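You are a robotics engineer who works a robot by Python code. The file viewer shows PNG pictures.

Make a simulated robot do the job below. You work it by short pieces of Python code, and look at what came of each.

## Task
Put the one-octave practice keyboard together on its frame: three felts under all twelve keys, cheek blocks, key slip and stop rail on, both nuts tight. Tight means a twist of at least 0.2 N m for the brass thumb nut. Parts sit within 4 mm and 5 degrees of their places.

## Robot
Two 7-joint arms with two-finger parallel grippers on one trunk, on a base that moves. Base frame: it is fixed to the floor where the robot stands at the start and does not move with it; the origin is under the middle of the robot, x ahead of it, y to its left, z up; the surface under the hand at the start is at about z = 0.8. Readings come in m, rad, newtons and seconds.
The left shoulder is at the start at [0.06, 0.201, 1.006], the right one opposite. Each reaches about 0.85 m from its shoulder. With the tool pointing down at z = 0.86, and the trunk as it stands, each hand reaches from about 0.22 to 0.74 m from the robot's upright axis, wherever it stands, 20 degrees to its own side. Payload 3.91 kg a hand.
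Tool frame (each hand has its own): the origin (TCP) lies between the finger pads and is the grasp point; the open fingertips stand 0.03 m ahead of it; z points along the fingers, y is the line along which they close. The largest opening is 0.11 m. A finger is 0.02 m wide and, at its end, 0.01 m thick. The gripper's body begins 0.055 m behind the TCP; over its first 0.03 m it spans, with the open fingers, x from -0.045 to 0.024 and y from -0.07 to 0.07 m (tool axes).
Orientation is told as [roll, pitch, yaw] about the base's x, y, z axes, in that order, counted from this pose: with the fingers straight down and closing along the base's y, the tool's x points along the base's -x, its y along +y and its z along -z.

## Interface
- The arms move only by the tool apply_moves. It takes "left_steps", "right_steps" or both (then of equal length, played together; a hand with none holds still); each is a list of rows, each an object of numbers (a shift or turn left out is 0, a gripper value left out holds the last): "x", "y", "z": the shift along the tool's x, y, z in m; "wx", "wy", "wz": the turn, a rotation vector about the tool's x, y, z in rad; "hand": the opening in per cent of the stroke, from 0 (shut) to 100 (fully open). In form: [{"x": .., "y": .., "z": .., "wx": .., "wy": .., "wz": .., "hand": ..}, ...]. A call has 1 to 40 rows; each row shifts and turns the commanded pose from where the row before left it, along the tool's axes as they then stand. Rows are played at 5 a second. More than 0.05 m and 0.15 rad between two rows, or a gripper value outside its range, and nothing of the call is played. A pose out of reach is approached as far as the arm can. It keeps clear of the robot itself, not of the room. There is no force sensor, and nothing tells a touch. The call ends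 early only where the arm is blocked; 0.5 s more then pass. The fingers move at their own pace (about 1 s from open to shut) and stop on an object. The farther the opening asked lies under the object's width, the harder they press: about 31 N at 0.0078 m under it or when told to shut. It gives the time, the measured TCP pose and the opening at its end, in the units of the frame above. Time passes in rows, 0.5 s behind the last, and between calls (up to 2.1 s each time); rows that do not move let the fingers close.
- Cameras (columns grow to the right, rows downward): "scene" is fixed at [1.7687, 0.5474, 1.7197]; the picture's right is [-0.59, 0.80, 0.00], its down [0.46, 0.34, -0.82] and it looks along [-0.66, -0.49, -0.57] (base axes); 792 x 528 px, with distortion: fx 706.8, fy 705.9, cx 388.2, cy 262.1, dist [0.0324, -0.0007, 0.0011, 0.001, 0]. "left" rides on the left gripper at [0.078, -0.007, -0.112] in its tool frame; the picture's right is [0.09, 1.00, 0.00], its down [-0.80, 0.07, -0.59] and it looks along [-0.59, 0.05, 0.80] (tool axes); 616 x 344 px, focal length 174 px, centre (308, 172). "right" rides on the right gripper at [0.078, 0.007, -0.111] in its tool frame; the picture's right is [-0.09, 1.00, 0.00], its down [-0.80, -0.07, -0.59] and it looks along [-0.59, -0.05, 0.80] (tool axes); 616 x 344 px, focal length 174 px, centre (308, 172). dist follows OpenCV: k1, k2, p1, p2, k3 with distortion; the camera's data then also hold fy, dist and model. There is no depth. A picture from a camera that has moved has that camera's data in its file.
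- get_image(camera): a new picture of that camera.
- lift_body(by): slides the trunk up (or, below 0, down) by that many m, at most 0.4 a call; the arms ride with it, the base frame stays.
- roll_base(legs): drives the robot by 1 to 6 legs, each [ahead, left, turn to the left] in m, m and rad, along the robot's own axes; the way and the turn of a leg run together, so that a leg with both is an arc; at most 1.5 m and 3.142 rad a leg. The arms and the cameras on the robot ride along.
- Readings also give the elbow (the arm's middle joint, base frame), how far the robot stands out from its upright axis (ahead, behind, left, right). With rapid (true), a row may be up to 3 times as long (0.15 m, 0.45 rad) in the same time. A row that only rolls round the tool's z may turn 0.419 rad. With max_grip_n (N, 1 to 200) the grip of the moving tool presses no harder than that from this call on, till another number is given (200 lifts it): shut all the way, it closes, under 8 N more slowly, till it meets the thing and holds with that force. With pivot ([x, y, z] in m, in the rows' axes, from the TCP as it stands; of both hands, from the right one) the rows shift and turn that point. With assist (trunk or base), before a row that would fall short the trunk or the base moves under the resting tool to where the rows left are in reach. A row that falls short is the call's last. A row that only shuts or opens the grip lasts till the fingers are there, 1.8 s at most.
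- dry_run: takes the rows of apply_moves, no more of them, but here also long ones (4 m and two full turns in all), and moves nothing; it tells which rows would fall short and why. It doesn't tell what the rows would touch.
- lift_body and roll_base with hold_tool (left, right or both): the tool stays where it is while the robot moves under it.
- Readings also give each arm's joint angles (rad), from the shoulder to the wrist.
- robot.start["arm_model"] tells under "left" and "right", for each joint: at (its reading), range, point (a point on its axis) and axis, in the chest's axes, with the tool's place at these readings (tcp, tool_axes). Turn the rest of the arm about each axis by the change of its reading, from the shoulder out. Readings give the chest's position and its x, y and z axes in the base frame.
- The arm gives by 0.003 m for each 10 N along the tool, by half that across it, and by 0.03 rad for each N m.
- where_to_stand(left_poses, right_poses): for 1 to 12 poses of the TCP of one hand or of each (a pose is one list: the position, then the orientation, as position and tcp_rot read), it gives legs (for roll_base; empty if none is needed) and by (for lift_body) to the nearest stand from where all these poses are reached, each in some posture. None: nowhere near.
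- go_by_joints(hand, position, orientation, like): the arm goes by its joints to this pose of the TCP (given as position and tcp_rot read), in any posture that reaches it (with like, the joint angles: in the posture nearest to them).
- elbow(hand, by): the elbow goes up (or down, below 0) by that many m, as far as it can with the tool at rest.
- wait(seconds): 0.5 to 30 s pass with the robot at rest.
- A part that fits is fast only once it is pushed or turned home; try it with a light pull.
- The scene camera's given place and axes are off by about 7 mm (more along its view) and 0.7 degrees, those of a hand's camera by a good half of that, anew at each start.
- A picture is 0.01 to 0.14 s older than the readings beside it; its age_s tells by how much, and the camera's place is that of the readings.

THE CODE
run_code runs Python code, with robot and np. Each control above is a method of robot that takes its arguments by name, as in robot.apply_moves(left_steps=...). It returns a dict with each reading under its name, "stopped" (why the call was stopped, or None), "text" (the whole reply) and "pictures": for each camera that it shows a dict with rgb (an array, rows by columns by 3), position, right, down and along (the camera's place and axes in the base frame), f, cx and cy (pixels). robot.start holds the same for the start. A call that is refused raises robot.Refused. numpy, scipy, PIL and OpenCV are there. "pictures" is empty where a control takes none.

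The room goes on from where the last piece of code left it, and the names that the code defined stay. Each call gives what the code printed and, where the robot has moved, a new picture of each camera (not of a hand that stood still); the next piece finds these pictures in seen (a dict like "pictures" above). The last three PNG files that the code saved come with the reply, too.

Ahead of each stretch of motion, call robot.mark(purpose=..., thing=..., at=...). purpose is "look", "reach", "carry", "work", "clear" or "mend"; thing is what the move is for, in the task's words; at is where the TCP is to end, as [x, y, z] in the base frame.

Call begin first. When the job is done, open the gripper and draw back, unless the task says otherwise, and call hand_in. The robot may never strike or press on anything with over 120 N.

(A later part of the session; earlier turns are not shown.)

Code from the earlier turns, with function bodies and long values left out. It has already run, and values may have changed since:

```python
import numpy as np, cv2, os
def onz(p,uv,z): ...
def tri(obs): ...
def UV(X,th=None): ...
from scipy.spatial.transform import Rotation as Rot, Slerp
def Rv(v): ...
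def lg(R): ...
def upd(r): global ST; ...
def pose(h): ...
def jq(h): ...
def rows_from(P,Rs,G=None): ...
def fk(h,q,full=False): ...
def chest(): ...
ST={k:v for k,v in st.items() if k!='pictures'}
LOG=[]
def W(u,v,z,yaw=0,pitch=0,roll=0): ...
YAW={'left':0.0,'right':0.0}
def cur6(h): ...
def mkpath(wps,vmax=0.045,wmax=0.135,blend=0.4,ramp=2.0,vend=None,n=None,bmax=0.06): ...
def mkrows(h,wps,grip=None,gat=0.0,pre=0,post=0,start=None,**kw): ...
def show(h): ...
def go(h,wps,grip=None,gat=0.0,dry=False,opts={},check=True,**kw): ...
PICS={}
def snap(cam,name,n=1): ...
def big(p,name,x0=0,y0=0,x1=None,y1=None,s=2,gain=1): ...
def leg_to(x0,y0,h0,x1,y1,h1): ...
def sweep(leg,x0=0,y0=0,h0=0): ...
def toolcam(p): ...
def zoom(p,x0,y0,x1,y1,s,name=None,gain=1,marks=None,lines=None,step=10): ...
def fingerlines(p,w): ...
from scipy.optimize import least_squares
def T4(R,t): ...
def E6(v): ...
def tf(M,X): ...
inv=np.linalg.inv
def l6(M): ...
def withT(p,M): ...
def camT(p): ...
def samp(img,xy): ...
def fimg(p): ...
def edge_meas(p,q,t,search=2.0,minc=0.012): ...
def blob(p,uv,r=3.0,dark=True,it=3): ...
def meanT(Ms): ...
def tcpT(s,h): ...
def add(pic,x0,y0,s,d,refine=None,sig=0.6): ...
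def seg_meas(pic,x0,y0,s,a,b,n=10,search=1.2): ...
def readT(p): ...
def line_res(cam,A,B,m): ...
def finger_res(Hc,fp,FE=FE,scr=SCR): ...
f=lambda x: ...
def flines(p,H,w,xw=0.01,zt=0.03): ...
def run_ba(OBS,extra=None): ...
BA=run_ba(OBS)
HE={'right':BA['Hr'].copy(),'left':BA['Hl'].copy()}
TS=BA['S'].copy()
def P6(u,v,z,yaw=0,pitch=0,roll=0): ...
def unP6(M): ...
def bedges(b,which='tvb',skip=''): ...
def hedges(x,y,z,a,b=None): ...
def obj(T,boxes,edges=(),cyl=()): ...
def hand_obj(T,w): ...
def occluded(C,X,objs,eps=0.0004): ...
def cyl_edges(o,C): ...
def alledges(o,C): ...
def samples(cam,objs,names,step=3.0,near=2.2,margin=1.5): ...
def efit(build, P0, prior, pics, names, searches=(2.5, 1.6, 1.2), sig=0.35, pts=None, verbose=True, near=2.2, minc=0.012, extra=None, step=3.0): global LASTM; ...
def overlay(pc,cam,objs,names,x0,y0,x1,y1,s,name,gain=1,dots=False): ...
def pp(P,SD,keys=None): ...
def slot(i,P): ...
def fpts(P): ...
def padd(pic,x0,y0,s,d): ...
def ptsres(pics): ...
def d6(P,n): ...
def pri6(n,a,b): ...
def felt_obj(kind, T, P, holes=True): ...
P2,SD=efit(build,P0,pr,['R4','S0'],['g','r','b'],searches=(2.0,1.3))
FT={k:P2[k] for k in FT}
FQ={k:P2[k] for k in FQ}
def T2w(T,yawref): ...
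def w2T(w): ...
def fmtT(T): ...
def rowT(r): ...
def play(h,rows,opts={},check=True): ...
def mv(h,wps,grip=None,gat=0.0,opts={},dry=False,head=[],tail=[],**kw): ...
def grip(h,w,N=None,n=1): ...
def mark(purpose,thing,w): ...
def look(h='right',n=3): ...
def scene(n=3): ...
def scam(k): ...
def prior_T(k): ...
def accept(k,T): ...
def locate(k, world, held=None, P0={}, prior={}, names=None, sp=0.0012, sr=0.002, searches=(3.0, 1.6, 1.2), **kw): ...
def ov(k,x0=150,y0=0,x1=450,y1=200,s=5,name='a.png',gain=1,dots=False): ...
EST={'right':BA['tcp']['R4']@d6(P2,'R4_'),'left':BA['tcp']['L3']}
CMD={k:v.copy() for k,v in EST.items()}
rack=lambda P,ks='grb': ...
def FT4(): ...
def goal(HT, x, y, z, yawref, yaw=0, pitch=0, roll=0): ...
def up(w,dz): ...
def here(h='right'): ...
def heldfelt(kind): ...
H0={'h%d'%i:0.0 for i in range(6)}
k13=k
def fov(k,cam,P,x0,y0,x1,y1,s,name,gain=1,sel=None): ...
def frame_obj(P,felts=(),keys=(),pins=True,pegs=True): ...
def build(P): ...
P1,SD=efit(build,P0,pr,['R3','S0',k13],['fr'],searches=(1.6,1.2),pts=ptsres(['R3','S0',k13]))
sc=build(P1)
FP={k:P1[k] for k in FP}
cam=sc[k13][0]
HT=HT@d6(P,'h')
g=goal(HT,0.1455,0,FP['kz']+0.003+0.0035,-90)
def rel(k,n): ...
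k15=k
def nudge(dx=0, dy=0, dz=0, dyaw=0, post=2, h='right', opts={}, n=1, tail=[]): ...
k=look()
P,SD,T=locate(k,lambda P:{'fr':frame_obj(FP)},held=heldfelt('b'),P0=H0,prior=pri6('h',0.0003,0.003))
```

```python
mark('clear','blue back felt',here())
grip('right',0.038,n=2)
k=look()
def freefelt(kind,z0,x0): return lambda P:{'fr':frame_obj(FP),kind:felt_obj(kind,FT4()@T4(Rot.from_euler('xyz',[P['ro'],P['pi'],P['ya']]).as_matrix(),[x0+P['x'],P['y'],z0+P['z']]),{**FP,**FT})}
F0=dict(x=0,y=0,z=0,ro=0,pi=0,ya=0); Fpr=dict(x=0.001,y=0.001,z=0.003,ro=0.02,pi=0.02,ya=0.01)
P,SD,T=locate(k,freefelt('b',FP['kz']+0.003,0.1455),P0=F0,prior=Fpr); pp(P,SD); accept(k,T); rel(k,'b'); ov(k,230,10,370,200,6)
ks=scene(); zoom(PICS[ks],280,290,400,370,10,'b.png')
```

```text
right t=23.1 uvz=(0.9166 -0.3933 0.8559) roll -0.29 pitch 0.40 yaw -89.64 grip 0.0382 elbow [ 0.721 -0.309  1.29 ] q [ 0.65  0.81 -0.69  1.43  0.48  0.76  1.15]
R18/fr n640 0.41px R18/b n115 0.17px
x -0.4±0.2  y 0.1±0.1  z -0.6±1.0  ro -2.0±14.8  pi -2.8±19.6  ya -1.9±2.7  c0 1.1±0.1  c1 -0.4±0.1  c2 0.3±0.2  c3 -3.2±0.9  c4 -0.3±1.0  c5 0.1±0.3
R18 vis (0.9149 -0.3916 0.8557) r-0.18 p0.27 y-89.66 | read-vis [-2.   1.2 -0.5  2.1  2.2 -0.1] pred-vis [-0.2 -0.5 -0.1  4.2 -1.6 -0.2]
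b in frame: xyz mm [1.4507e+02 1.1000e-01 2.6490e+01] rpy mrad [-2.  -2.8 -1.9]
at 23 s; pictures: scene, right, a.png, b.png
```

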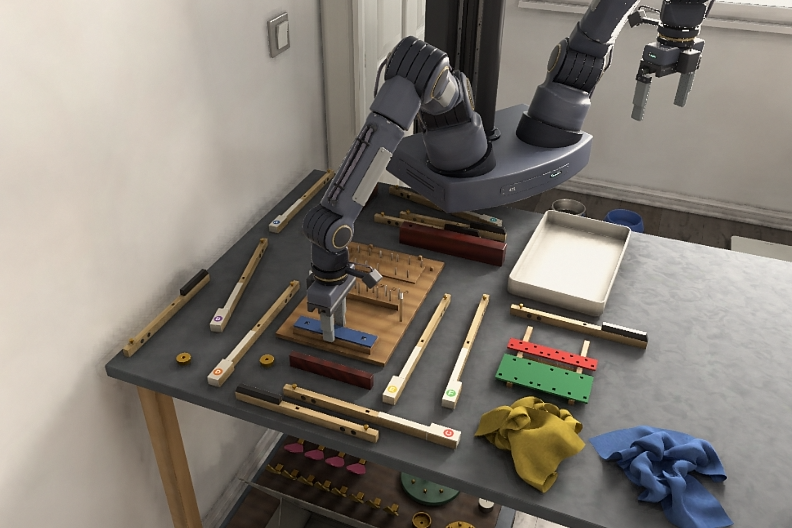

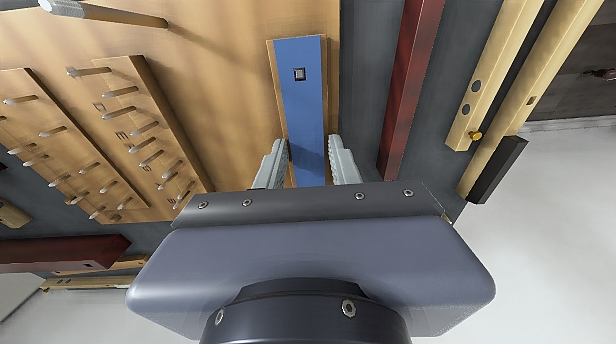

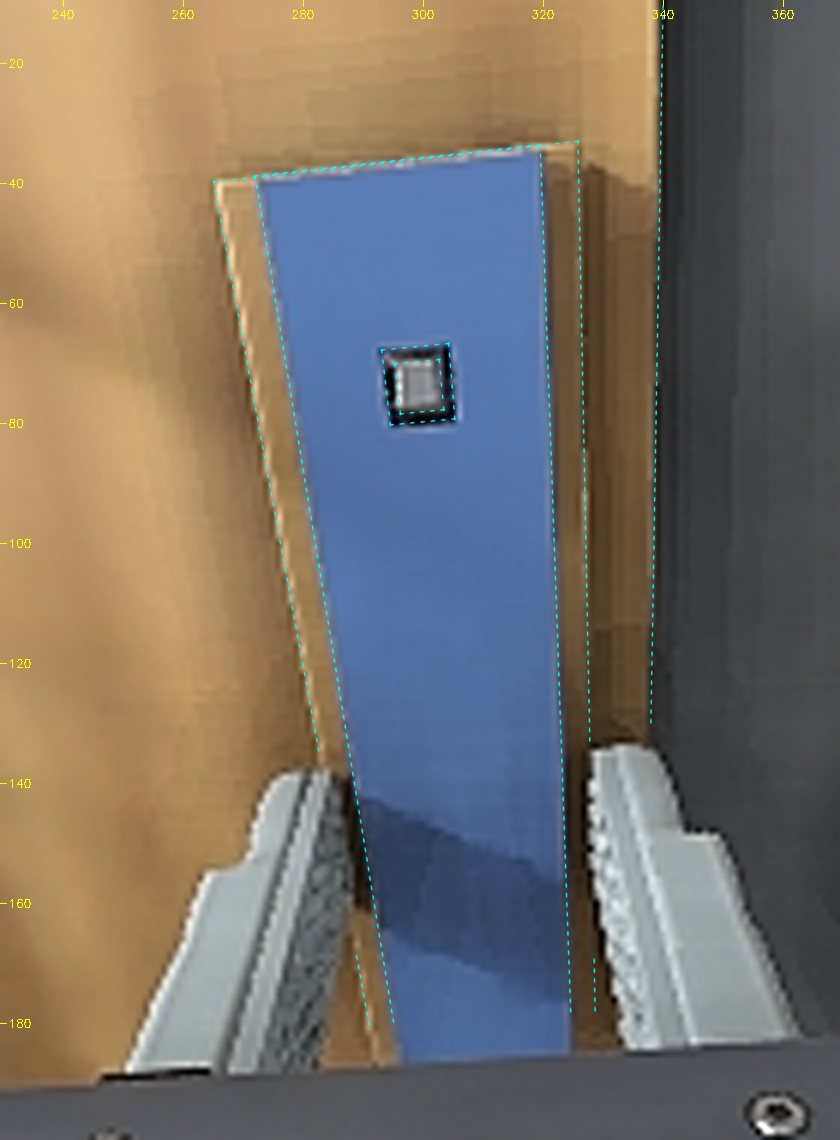

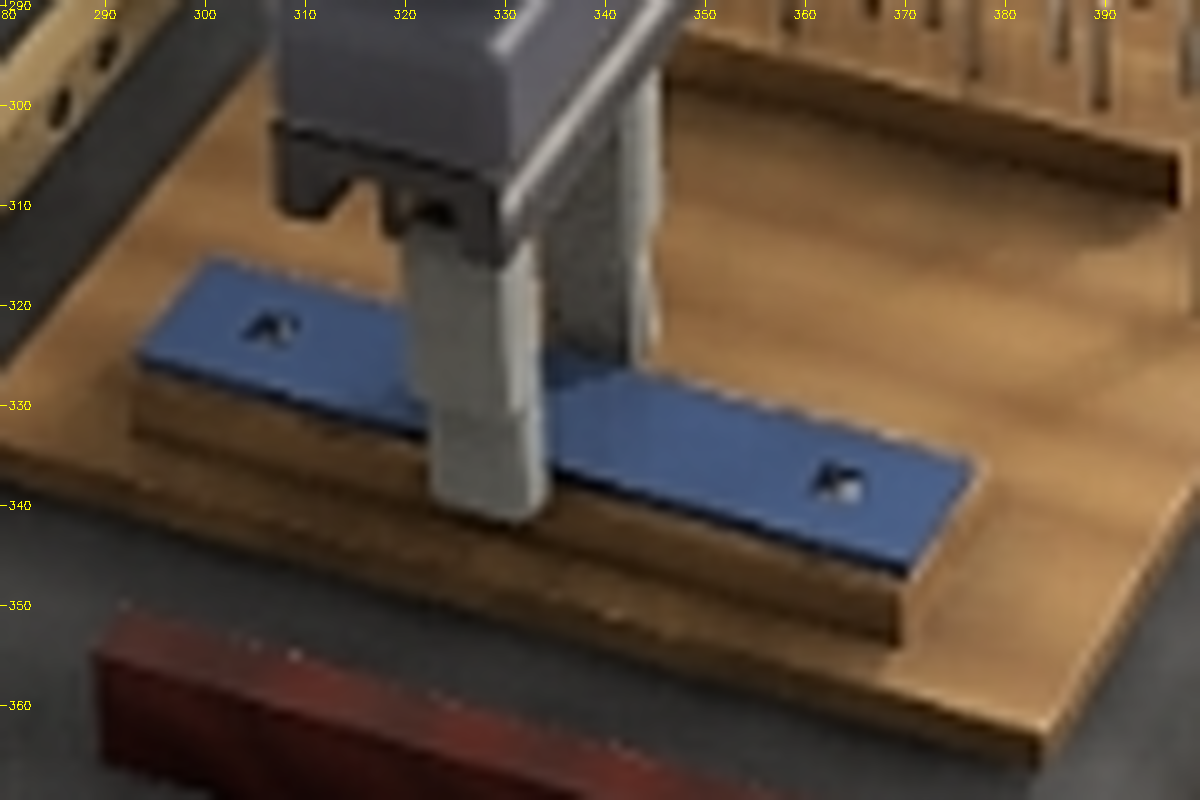

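```python
PICS['R4'].update(T=BA['tcp']['R4']@d6(P2,'R4_'),cmd=BA['tcp']['R4']@d6(P2,'R4_'))
GK=['R4','R11','R12','R13','R15','R18']
def fitG(keys,verbose=True):
    c=np.mean([PICS[k]['T'][:3,3] for k in keys],0); Cc=T4(np.eye(3),c)
    Gf=lambda x:Cc@E6(x)@inv(Cc)
    def f(x):
        out=[]
        for k in keys:
            A=Gf(x)@PICS[k]['cmd']; B=PICS[k]['T']; out+=[(B[:3,3]-A[:3,3])/0.001,lg(B[:3,:3]@A[:3,:3].T)/0.003]
        return np.concatenate(out)
    s=least_squares(f,np.zeros(6),x_scale=0.001)
    if verbose:
        print(np.round(s.x*1000,1))
        for k,e in zip(keys,f(s.x).reshape(-1,6)): print(k,np.round(UV(e[:3]),1),np.round(UV(e[3:])*3,1))
    return Gf(s.x)
G=fitG(GK)
def far(h,wps,**kw):
    EST[h]=G@CMD[h]; return mv(h,wps,**kw)
tg=W(FQ['ru'],FQ['rv'],0.8385,90)
mark('reach','red balance felt',tg)
far('right',[up(here(),0.075),W(0.86,-0.2,0.95,0),up(tg,0.08),up(tg,0.02)],post=1)
k=look()
P,SD,T=locate(k,lambda P:rack(P,'gr'),sp=0.0015,searches=(4,2,1.2)); accept(k,T); GK.append(k); ov(k,100,0,450,200,4)
```

```text
[ 1.   1.7  0.6  0.5 -3.6  1. ]
R4 [-1.  -1.4 -0.2] [ 0.4  3.6 -1. ]
R11 [-0.1 -1.3  1.6] [ 0.5  0.4 -3.3]
R12 [ 0.7 -1.5  0.5] [ 0.2 -2.4 -6.7]
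R13 [ 1.1  1.2 -0.8] [-3.8 -2.5  0.7]
R15 [-0.4  1.6 -0.5] [-3.1  0.8  1.9]
R18 [-0.3  1.4 -0.6] [-1.3 -2.2  1.1]
right t=29.3 uvz=(0.8032 0.0039 0.8579) roll 0.06 pitch 0.11 yaw 89.92 grip 0.0382 elbow [ 0.68  -0.182  1.278] q [ 0.19  0.99 -0.1   1.3  -0.36  0.81 -0.58]
R20/r n154 0.42px R20/g n149 0.31px
R20 vis (0.8032 0.0041 0.8584) r-0.13 p0.13 y89.82 | read-vis [ 0.3 -0.1  0.3 -3.7  0.5 -2.2] pred-vis [-1.2  0.9 -0.1 -2.3 -2.3 -3.1]
at 29 s; pictures: scene, right, a.png
```

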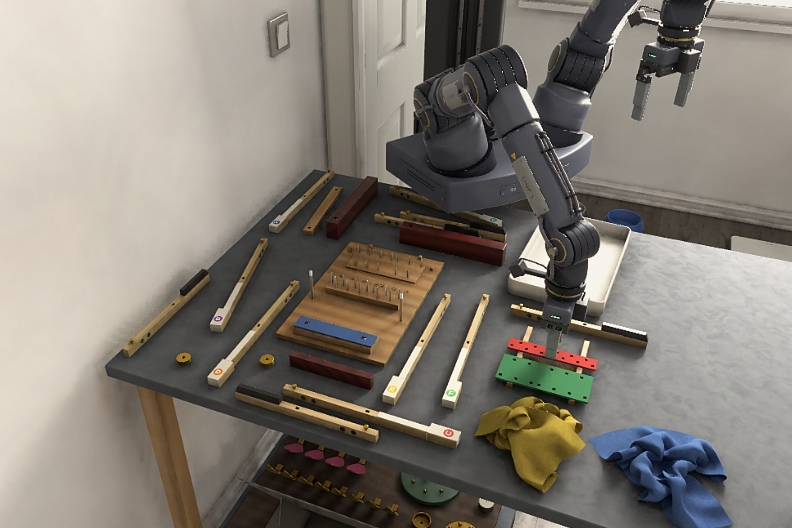

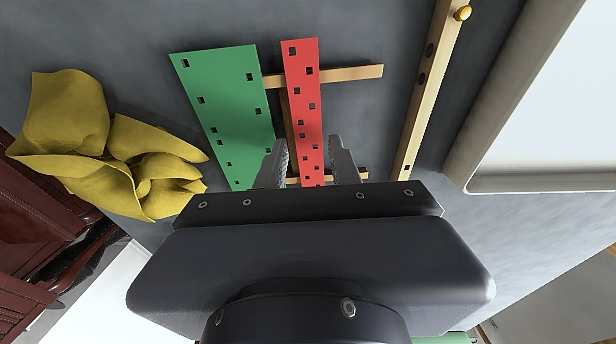

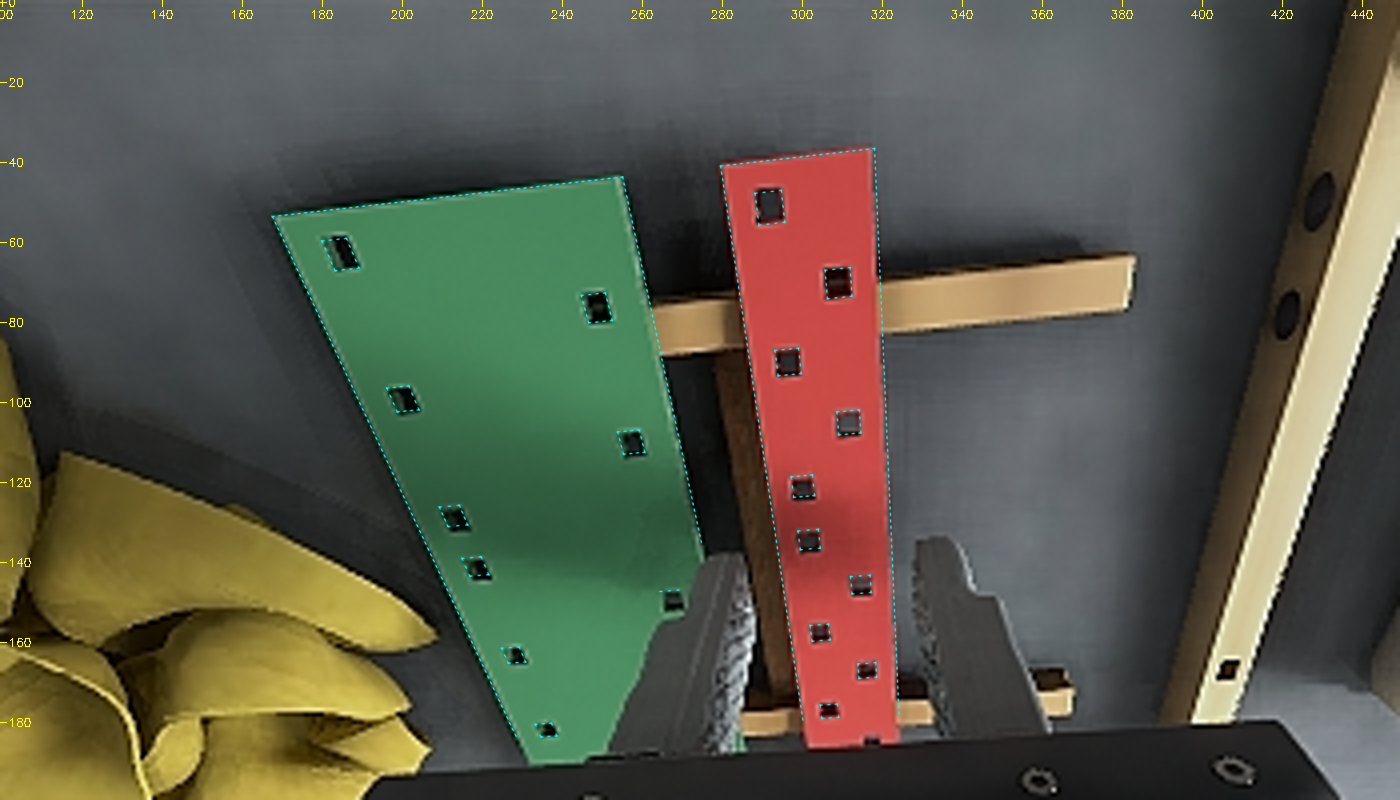

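```python
k20=k
c20=PICS[k]['sc'][0]; c11=PICS['R11']['sc'][0]; c4=withT(PICS['R4'],PICS['R4']['T']@HE['right'])
def eline(pic,a,b,n=8):
    a=np.array(a,float); b=np.array(b,float); q=a+np.linspace(0,1,n)[:,None]*(b-a); t=np.tile((b-a)/np.linalg.norm(b-a),(n,1)); m,_,ok,_=edge_meas(PICS[pic],q,t,2.0,0.002); return m[ok]
e20=eline(k,(279.5,95),(285,130)); e11=eline('R11',(221,102),(244,165)); e4=eline('R4',(242,92),(258,145))
for z in (0.80,0.803,0.806,0.809,0.812): print(z,[round(float(np.median(UV(onz(c,e,z))[:,0])),4) for c,e in ((c20,e20),(c11,e11),(c4,e4))])
ks=scene(); zoom(PICS[ks],490,315,610,410,10,'b.png',1.3)
```

```text
0.8 [0.827, 0.8282, 0.828]
0.803 [0.8264, 0.8267, 0.8269]
0.806 [0.8259, 0.8251, 0.8258]
0.809 [0.8253, 0.8236, 0.8247]
0.812 [0.8248, 0.8221, 0.8236]
at 29 s; pictures: b.png
```

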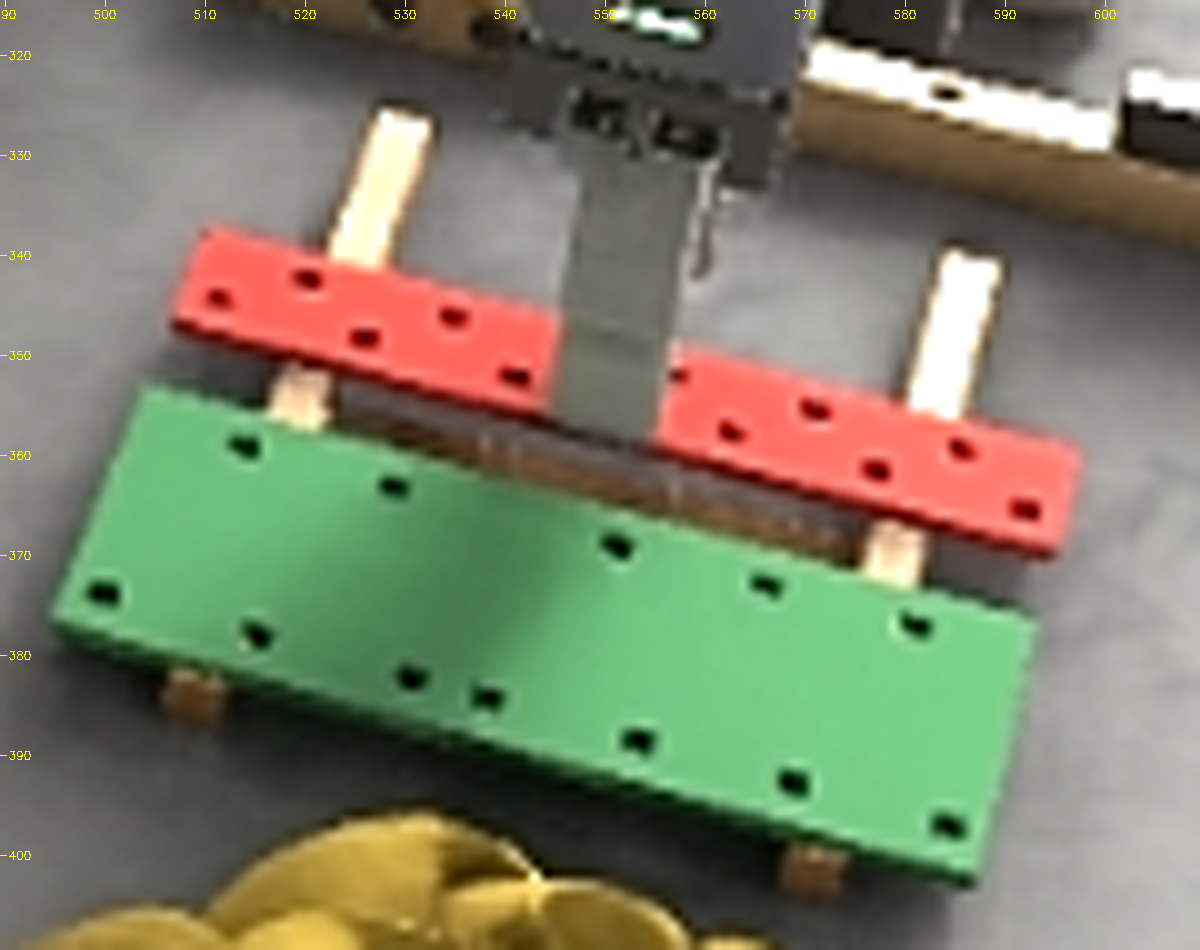

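```python
tg=W(FQ['ru'],FQ['rv'],0.8388,90)
mv('right',[tg],vmax=0.012,tail=[dict(x=0.0),dict(hand=0.0)],opts={'max_grip_n':12})
k=look()
P,SD,T=locate(k,lambda P:rack(P,'g'),held=lambda P,T:{'r':felt_obj('r',P6(P['u'],P['v'],P['z'],np.pi+P['y']),{**FP,**FT})},P0=dict(u=FQ['ru'],v=FQ['rv'],z=FQ['z'],y=0),prior=dict(u=0.002,v=0.001,z=0.0003,y=0.01)); pp(P,SD); accept(k,T)
HT=inv(T)@PICS[k]['sc'][1]['r']['T']; print(np.round(HT[:3],4))
assert 0.026<ST['right_grip_width']<0.030 and abs(HT[1,3])<0.001
g=goal(HT,(FP['pbw']+FP['pbb'])/2,0,FP['pbz']+0.003,-90); print(fmtT(w2T(g)))
mark('carry','red balance felt',up(g,-0.024))
far('right',[up(here(),0.06),W(0.79,-0.18,0.96,0),up(g,0.065),up(g,0.008)],post=2)
k=look()
WB={'b':FT4()@T4(np.eye(3),[0.1451,0.0001,FP['kz']+0.003])}
world=lambda P:{'fr':frame_obj(FP),**{n:felt_obj(n,M,{**FP,**FT}) for n,M in WB.items()}}
P,SD,T=locate(k,world,held=heldfelt('r'),P0=H0,prior=pri6('h',0.0005,0.004),names=['fr','r'],sp=0.002,searches=(4,2,1.2)); pp(P,SD); accept(k,T); GK.append(k); rel(k,'r'); ov(k,100,0,520,200,4)
```

```text
right t=31.5 uvz=(0.8023 0.0062 0.8397) roll 0.06 pitch -0.40 yaw 89.86 grip 0.0276 elbow [ 0.68  -0.18   1.268] q [ 0.2   1.02 -0.1   1.29 -0.37  0.77 -0.58]
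R22/r n141 0.47px R22/g n166 0.37px
u 802.2±0.2  v 5.2±0.1  z 815.0±0.2  y -4.1±2.0  c0 -0.8±0.1  c1 -0.5±0.1  c2 0.1±0.2  c3 3.0±1.7  c4 -0.9±1.7  c5 3.0±1.3
R22 vis (0.8024 0.0062 0.8390) r-0.14 p-0.27 y89.76 | read-vis [ 0.6  0.9 -0.4 -3.6 -2.8 -1.9] pred-vis [ 1.   0.1  0.2 -2.4  4.7 -4.1]
[[ 0.0e+00  1.0e+00 -4.7e-03  1.1e-03]
 [ 1.0e+00 -0.0e+00 -2.4e-03  2.0e-04]
 [-2.4e-03 -4.7e-03 -1.0e+00  2.4e-02]]
(0.7781 -0.3935 0.8789) r-0.14 p-0.27 y-89.63
right t=37.6 uvz=(0.7788 -0.3945 0.8862) roll -0.23 pitch -0.34 yaw -89.36 grip 0.0276 elbow [ 0.657 -0.329  1.372] q [ 0.5   0.52 -0.74  2.    0.43  0.46  1.06]
R23/fr n331 0.31px R23/r n140 0.57px
h0 -0.2±0.1  h1 0.3±0.1  h2 0.7±0.2  h3 1.3±3.6  h4 -0.1±4.0  h5 2.2±1.6  c0 0.9±0.1  c1 -0.6±0.2  c2 0.4±0.1  c3 -1.0±0.9  c4 -1.0±1.4  c5 -1.6±0.4
R23 vis (0.7778 -0.3932 0.8864) r-0.10 p-0.34 y-89.41 | read-vis [-1.6  0.9 -0.2  1.3  0.7 -0.6] pred-vis [-0.3  0.3 -0.5  0.7  1.2  3.8]
r in frame: xyz mm [ 8.77  0.53 62.77] rpy mrad [ 0.  -0.8  6. ]
at 38 s; pictures: scene, right, a.png
```

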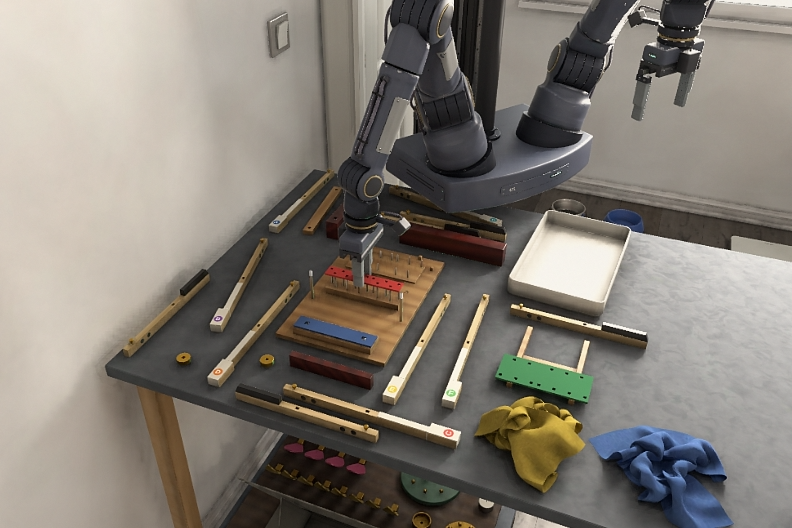

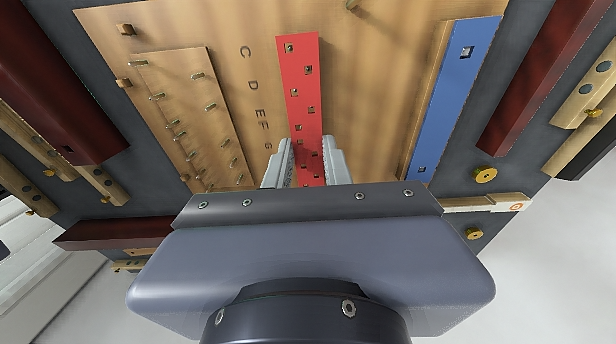

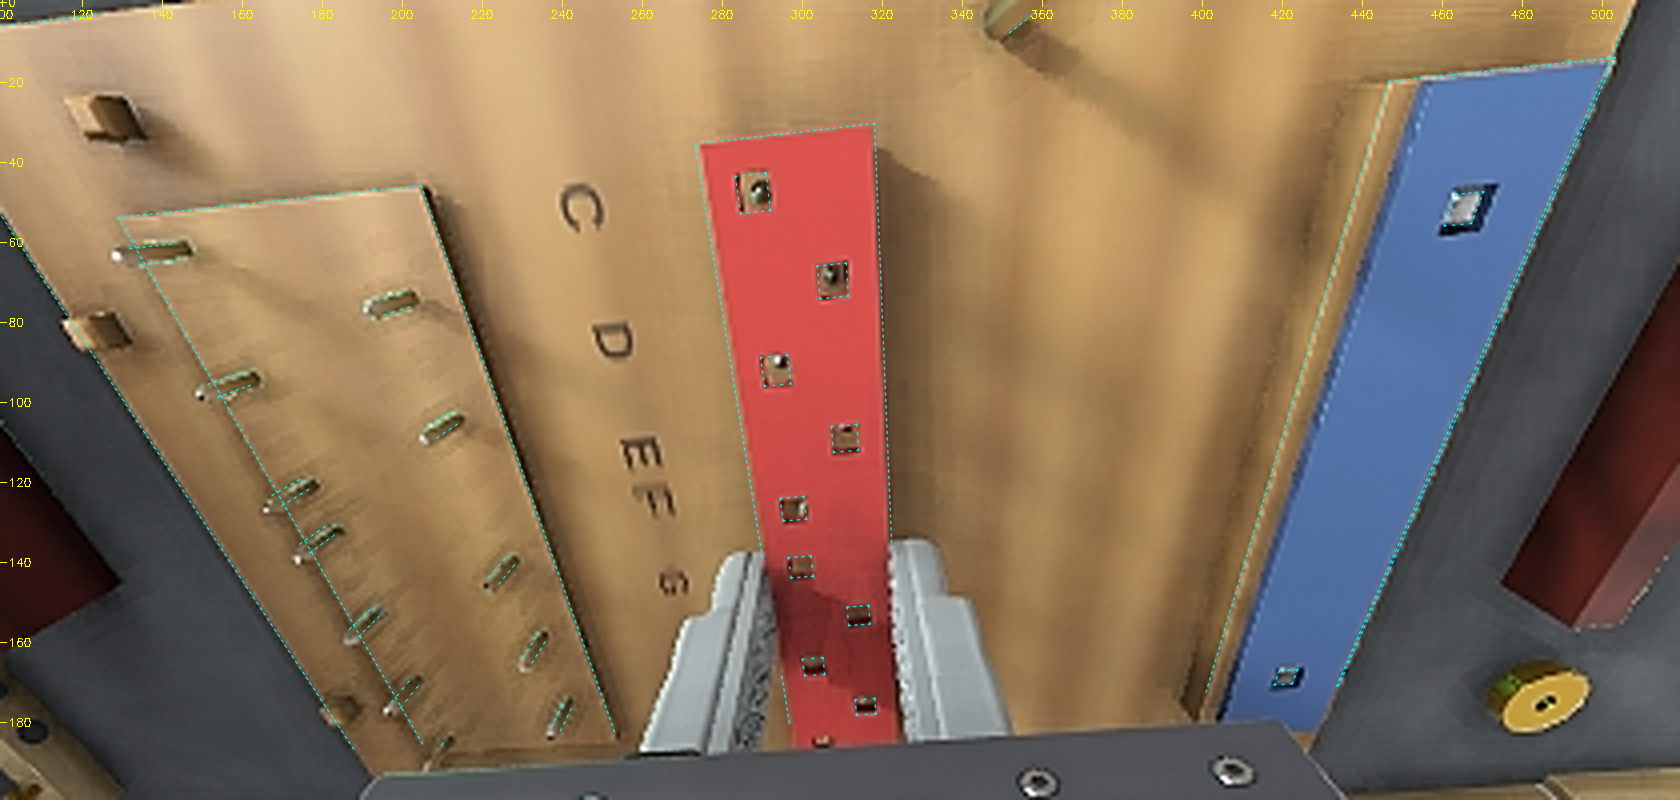

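```python
HT=HT@d6(P,'h')
xr=(FP['pbw']+FP['pbb'])/2
g=goal(HT,xr,0,FP['mz']+0.003+0.0045,-90); g[3:5]=here()[3:5]
w1=g.copy(); w1[2]=here()[2]-0.004
mv('right',[w1,g],vmax=0.006,wmax=0.01,post=1,bmax=0.002)
k=look()
P,SD,T=locate(k,world,held=heldfelt('r'),P0=H0,prior=pri6('h',0.001,0.01),names=['fr','r']); pp(P,SD); accept(k,T); rel(k,'r'); ov(k,200,0,420,200,5)
```

```text
right t=39.5 uvz=(0.7786 -0.3935 0.8558) roll -0.40 pitch -0.46 yaw -89.99 grip 0.0276 elbow [ 0.679 -0.329  1.35 ] q [ 0.59  0.6  -0.65  1.98  0.5   0.39  1.01]
R24/fr n468 0.36px R24/r n129 0.52px
h0 0.2±0.1  h1 0.0±0.1  h2 0.5±0.3  h3 13.3±6.5  h4 5.5±9.7  h5 2.3±1.8  c0 1.0±0.1  c1 0.0±0.1  c2 -0.7±0.1  c3 3.5±0.6  c4 -0.3±1.4  c5 -0.1±0.3
R24 vis (0.7787 -0.3928 0.8565) r-0.43 p-0.40 y-89.86 | read-vis [-1.1  0.4  0.  -1.1 -0.3  2. ] pred-vis [-1.  -0.4  1.4 -5.8  1.  -1.8]
r in frame: xyz mm [ 9.77  0.96 33.28] rpy mrad [12.4 10.5  0.5]
at 40 s; pictures: scene, right, a.png
```

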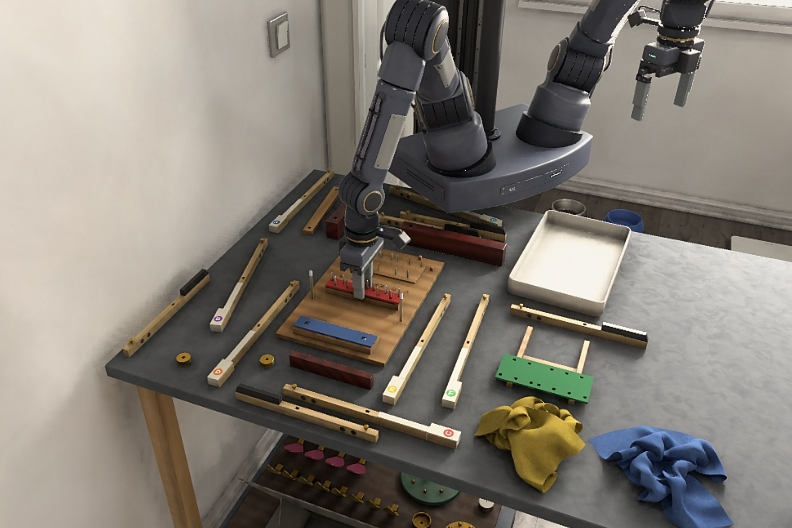

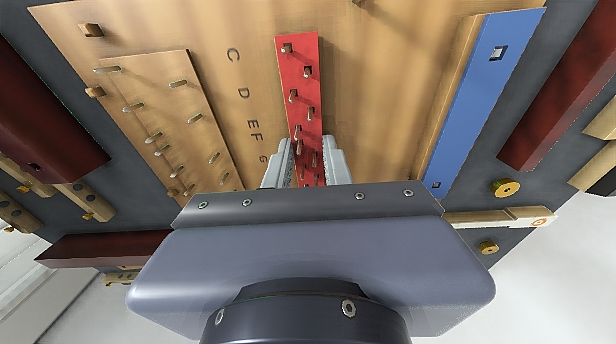

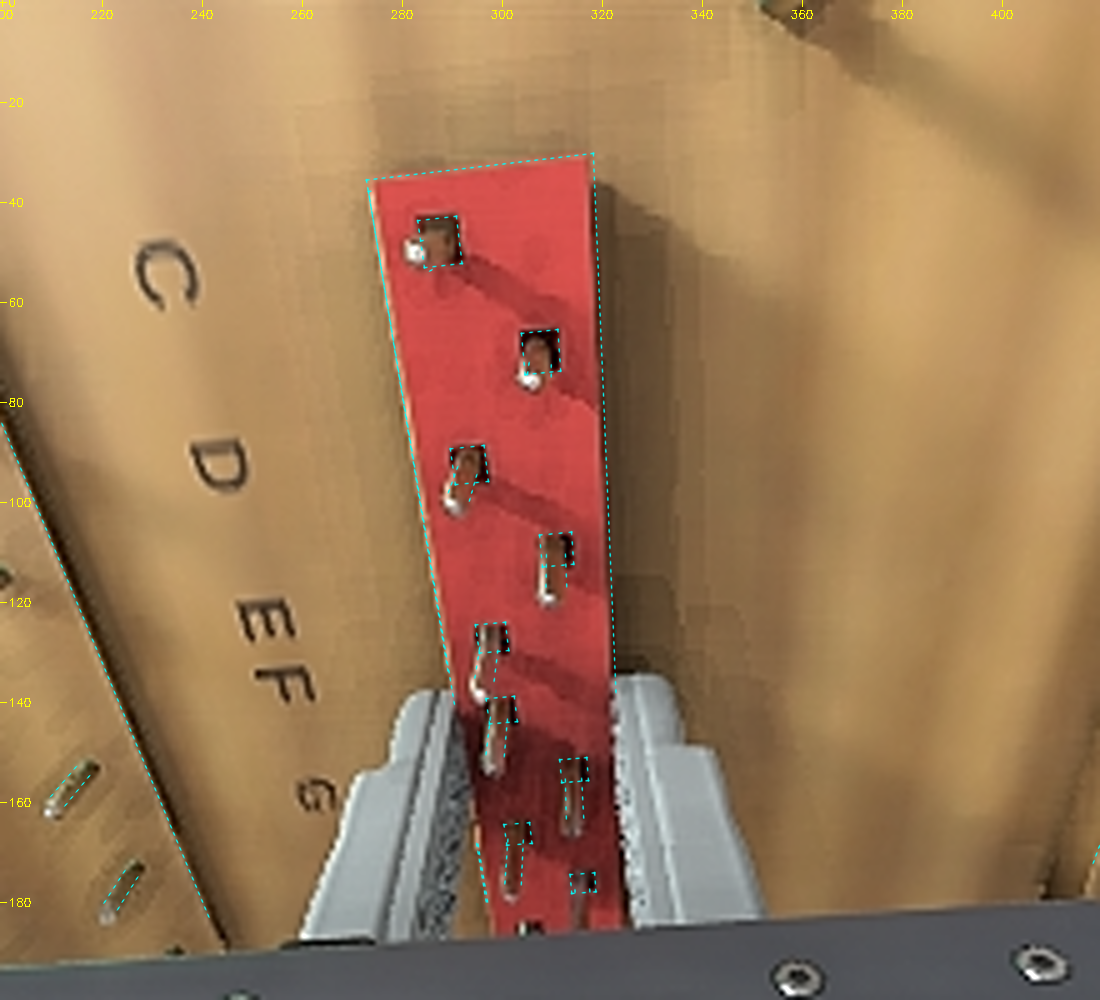

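```python
mark('clear','red balance felt',here())
grip('right',0.040,n=1)
k=look()
wf=lambda kind,z0,x0:(lambda P:{**world(P),kind:freefelt(kind,z0,x0)(P)[kind]})
P,SD,T=locate(k,wf('r',FP['mz']+0.003,xr),P0=F0,prior=Fpr,names=['fr','r']); pp(P,SD); accept(k,T); rel(k,'r')
X,e=tri([(c20,np.array([208.9,158.9])),(c11,np.array([160.4,169.6])),(c4,np.array([192.4,142.3]))]); print(UV(X),e)
ks=scene(); zoom(PICS[ks],300,250,430,330,10,'b.png',1.2)
```

```text
right t=40.3 uvz=(0.7799 -0.3935 0.8547) roll -0.06 pitch -0.23 yaw -89.87 grip 0.0405 elbow [ 0.677 -0.33   1.352] q [ 0.6   0.59 -0.64  1.98  0.5   0.38  1.  ]
R25/fr n532 0.36px R25/r n146 0.39px
x -0.3±0.1  y 0.6±0.1  z 2.7±0.3  ro 12.8±6.7  pi 2.5±17.5  ya -0.2±2.1  c0 0.8±0.1  c1 1.1±0.1  c2 0.7±0.1  c3 -3.5±0.5  c4 -0.2±1.3  c5 -0.6±0.3
R25 vis (0.7800 -0.3923 0.8552) r-0.01 p-0.33 y-89.85 | read-vis [-1.2 -0.9 -0.2 -0.3  1.5  1.3] pred-vis [-0.4 -1.3 -1.2  7.4 -1.1  0. ]
r in frame: xyz mm [ 8.99  0.59 29.64] rpy mrad [12.8  2.5 -0.2]
[0.92091585 0.02451294 0.80338362] [array([ 0.35, -0.16]), array([-0.54, -0.43]), array([0.08, 0.46])]
at 40 s; pictures: scene, right, b.png
```

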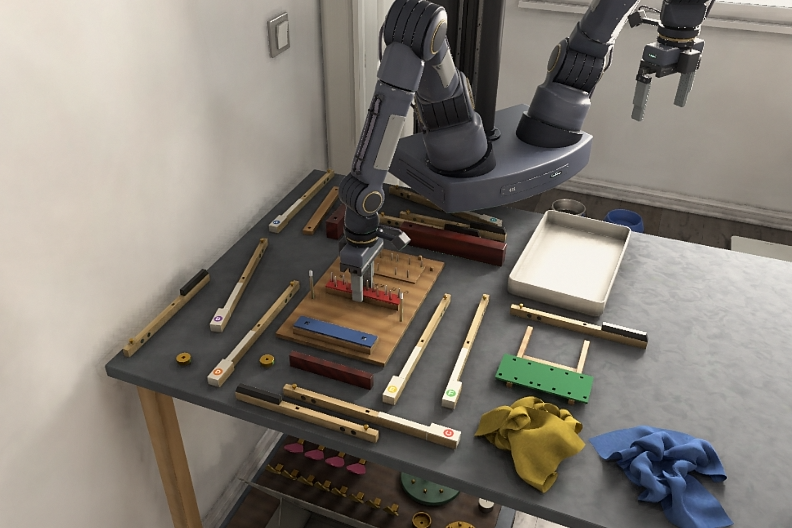

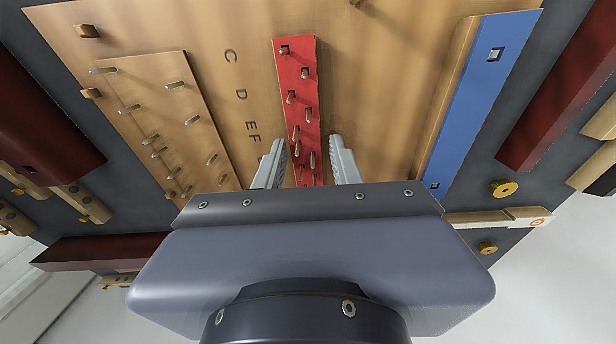

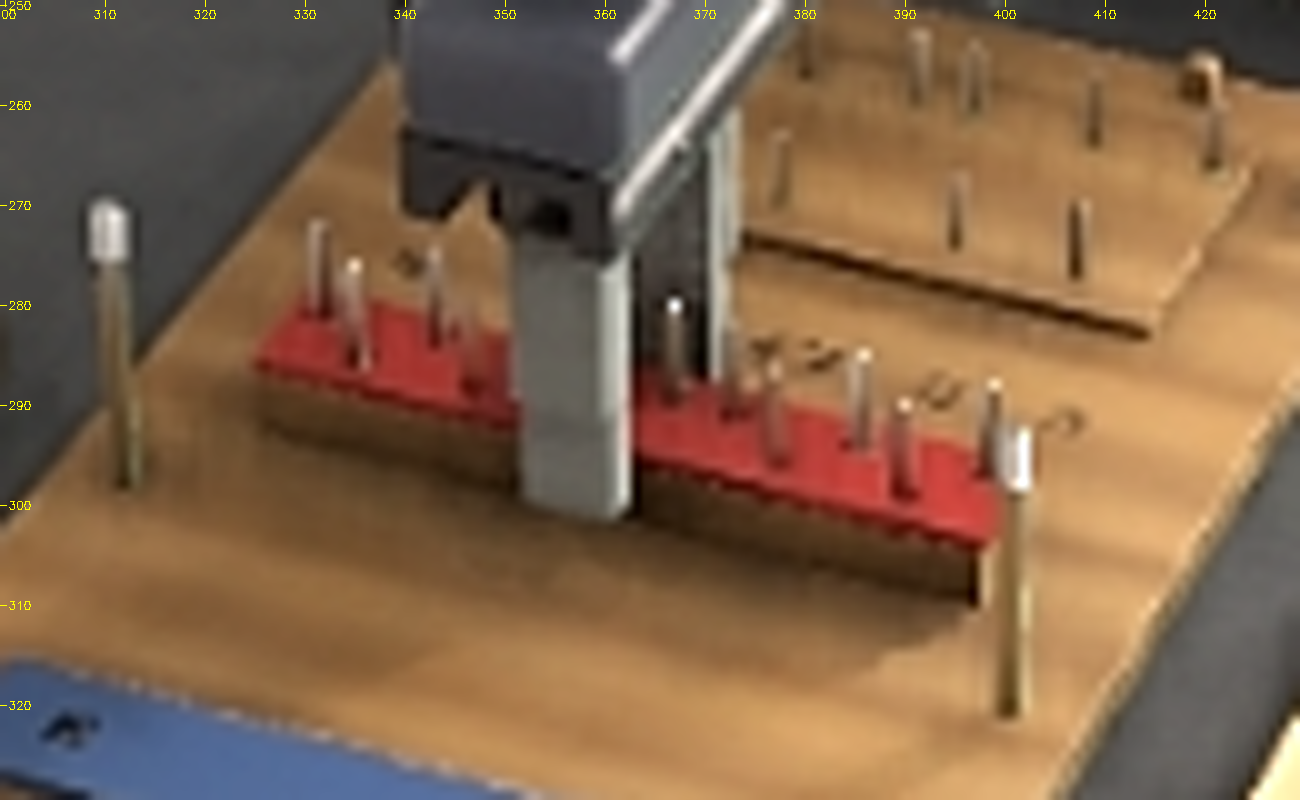

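```python
def sfit(ks,world,P0,prior,names,hand=True,searches=(2.5,1.5,1.2),**kw):
    def build(P):
        o=dict(world(P))
        if hand: o['hand']=hand_obj(EST['right'],ST['right_grip_width'])
        return {ks:(withT(PICS[ks],TS@d6(P,'s')),o)}
    Q0={**P0,**{'s%d'%i:0.0 for i in range(6)}}
    P,SD=efit(build,Q0,{**prior,**pri6('s',0.0002,0.0002)},[ks],names,searches=searches,**kw)
    PICS[ks]['sc']=build(P)[ks]; PICS[ks]['names']=names
    return P,SD
P,SD=sfit(ks,wf('r',FP['mz']+0.003,xr),F0,{**Fpr,'x':0.0004,'y':0.0004},['fr','r']); pp(P,SD,list(Fpr))
P,SD=sfit(ks,wf('b',FP['kz']+0.003,0.1451),F0,{**Fpr,'x':0.0004,'y':0.0004},['fr','b']); pp(P,SD,list(Fpr))
WB['r']=FT4()@T4(np.eye(3),[0.009,0.0005,FP['mz']+0.003])
G=fitG(GK,False)
tg=W(FQ['gu'],FQ['gv'],0.8388,90)
mark('reach','green front felt',tg)
far('right',[up(here(),0.085),W(0.82,-0.18,0.96,0),up(tg,0.08),up(tg,0.02)],post=1,grip=0.078,gat=1.0)
k=look()
P,SD,T=locate(k,lambda P:rack(P,'g'),sp=0.0015,searches=(4,2,1.2)); accept(k,T); GK.append(k); ov(k,100,0,450,200,4)
```

```text
S26/fr n223 0.39px S26/r n21 0.33px
x -0.1±0.4  y 0.1±0.4  z 1.4±0.6  ro 2.4±9.1  pi 5.7±19.4  ya -1.6±8.9
S26/fr n248 0.43px S26/b n60 0.17px
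x 0.1±0.4  y -0.1±0.4  z 1.4±0.5  ro -3.2±7.6  pi -5.9±13.4  ya 2.6±7.7
right t=46.4 uvz=(0.8702 0.0045 0.8590) roll -0.06 pitch 0.06 yaw 90.04 grip 0.0783 elbow [ 0.697 -0.187  1.247] q [ 0.27  1.08 -0.09  1.02 -0.31  0.95 -0.74]
R27/g n137 0.37px
R27 vis (0.8698 0.0039 0.8593) r-0.01 p0.07 y89.88 | read-vis [ 0.5  0.3  0.5  0.5  1.1 -1.7] pred-vis [-1.3  0.   0.5 -0.2 -1.2 -2. ]
at 46 s; pictures: scene, right, a.png
```

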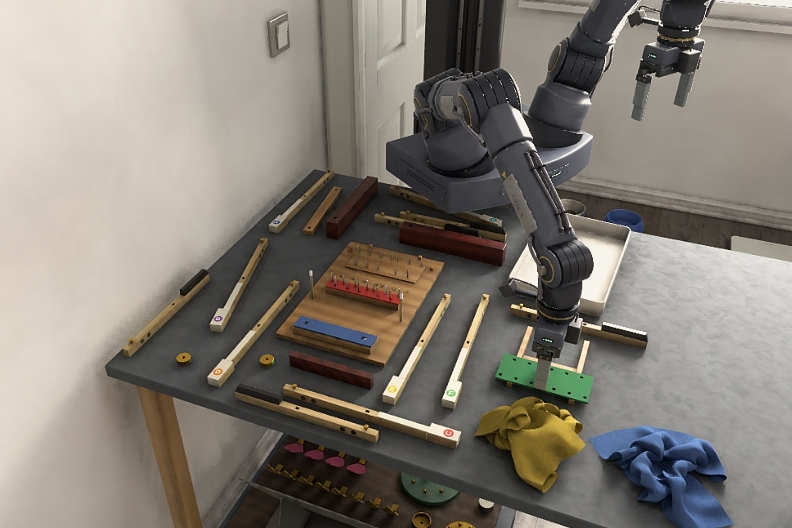

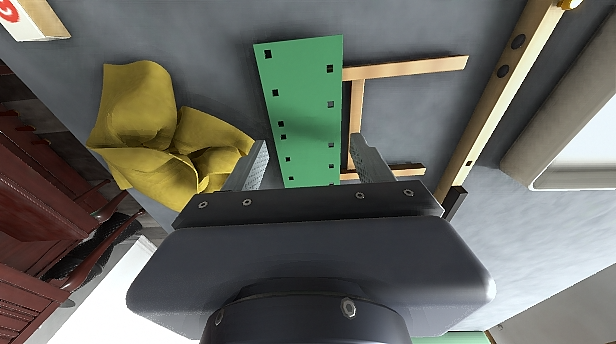

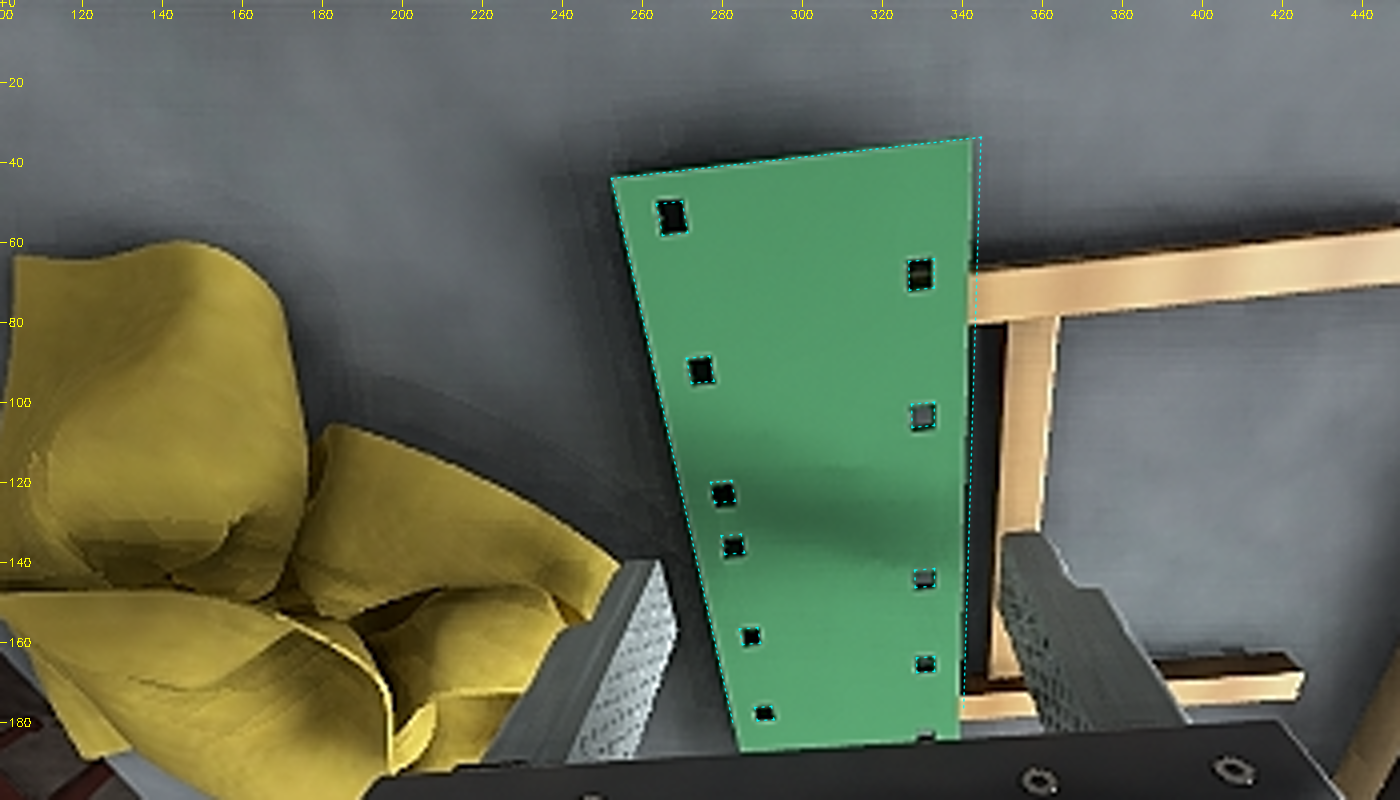

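```python
FT.update(gw=0.0339,gh1=-0.0239,gh2=0.024,ft=0.004); FQ['gu']+=0.0006
for n in WB: WB[n]=WB[n]@T4(np.eye(3),[0,0,0.001])
P,SD,T=locate(k,lambda P:rack(P,'g'),sp=0.0015); accept(k,T)
tg=W(FQ['gu'],FQ['gv'],0.8388,90)
mv('right',[tg],vmax=0.012,tail=[dict(x=0.0),dict(hand=0.0)],opts={'max_grip_n':12})
k=look()
P,SD,T=locate(k,lambda P:{},held=lambda P,T:{'g':felt_obj('g',P6(P['u'],P['v'],P['z'],np.pi+P['y']),{**FP,**FT})},P0=dict(u=FQ['gu'],v=FQ['gv'],z=FQ['z'],y=0),prior=dict(u=0.002,v=0.001,z=0.0003,y=0.01)); pp(P,SD); accept(k,T)
HT=inv(T)@PICS[k]['sc'][1]['g']['T']; print(np.round(HT[:3],4))
assert 0.065<ST['right_grip_width']<0.070 and abs(HT[1,3])<0.001 and HT[2,3]<0.026
xg=(FP['pfw']+FP['pfb'])/2
g=goal(HT,xg,0,FP['pfz']+0.004,-90); print(fmtT(w2T(g)))
mark('carry','green front felt',up(g,-0.015))
far('right',[up(here(),0.07),W(0.76,-0.19,0.955,0),up(g,0.075),up(g,0.008)],post=2)
k=look()
P,SD,T=locate(k,world,held=heldfelt('g'),P0=H0,prior=pri6('h',0.0005,0.004),names=['fr','g'],sp=0.002,searches=(4,2,1.2)); pp(P,SD); accept(k,T); GK.append(k); rel(k,'g'); print(xg); ov(k,150,0,520,200,4)
```

```text
R27/g n172 0.29px
R27 vis (0.8699 0.0039 0.8593) r-0.01 p0.07 y89.85 | read-vis [ 0.5  0.3  0.5  0.5  1.  -2.2] pred-vis [-1.3  0.1  0.5 -0.2 -1.3 -2.5]
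right t=48.6 uvz=(0.8699 0.0077 0.8381) roll -0.06 pitch 0.06 yaw 90.04 grip 0.0673 elbow [ 0.699 -0.181  1.231] q [ 0.28  1.13 -0.09  1.   -0.31  0.93 -0.74]
R28/g n168 0.35px
u 870.2±1.0  v 5.1±0.8  z 814.8±0.3  y 0.7±2.4  c0 -0.1±0.8  c1 -0.0±1.0  c2 0.6±0.3  c3 -0.1±2.0  c4 1.0±1.8  c5 0.0±2.0
R28 vis (0.8703 0.0060 0.8380) r-0.01 p0.11 y90.00 | read-vis [-0.7  0.1 -0.4  0.3 -0.1  0. ] pred-vis [ 0.8 -0.  -0.8 -0.1 -1.9 -0.1]
[[ 8.00e-04  1.00e+00  1.90e-03  8.00e-04]
 [ 1.00e+00 -8.00e-04 -1.00e-04  1.00e-04]
 [-1.00e-04  1.90e-03 -1.00e+00  2.31e-02]]
(0.6579 -0.3941 0.8602) r-0.01 p0.11 y-89.67
right t=54.7 uvz=(0.6594 -0.3931 0.8687) roll 0.00 pitch 0.06 yaw -89.59 grip 0.0673 elbow [ 0.643 -0.378  1.386] q [ 0.77  0.4  -0.46  2.4   0.56  0.07  0.82]
R29/fr n252 0.36px R29/g n168 0.36px
h0 -0.3±0.1  h1 0.1±0.1  h2 0.1±0.2  h3 -1.6±3.0  h4 -0.4±3.7  h5 0.6±1.3  c0 1.3±0.1  c1 0.5±0.1  c2 0.3±0.2  c3 -0.9±1.0  c4 -1.4±1.2  c5 -0.1±1.0
R29 vis (0.6590 -0.3926 0.8683) r0.04 p0.02 y-89.60 | read-vis [-1.1  0.2 -0.8  1.   1.3 -1.1] pred-vis [-1.5 -1.2  0.1  0.9  1.5  1.3]
g in frame: xyz mm [-110.13    1.64   45.1 ] rpy mrad [-3.1 -1.2  1.8]
-0.11097814087826992
at 55 s; pictures: scene, right, a.png
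```

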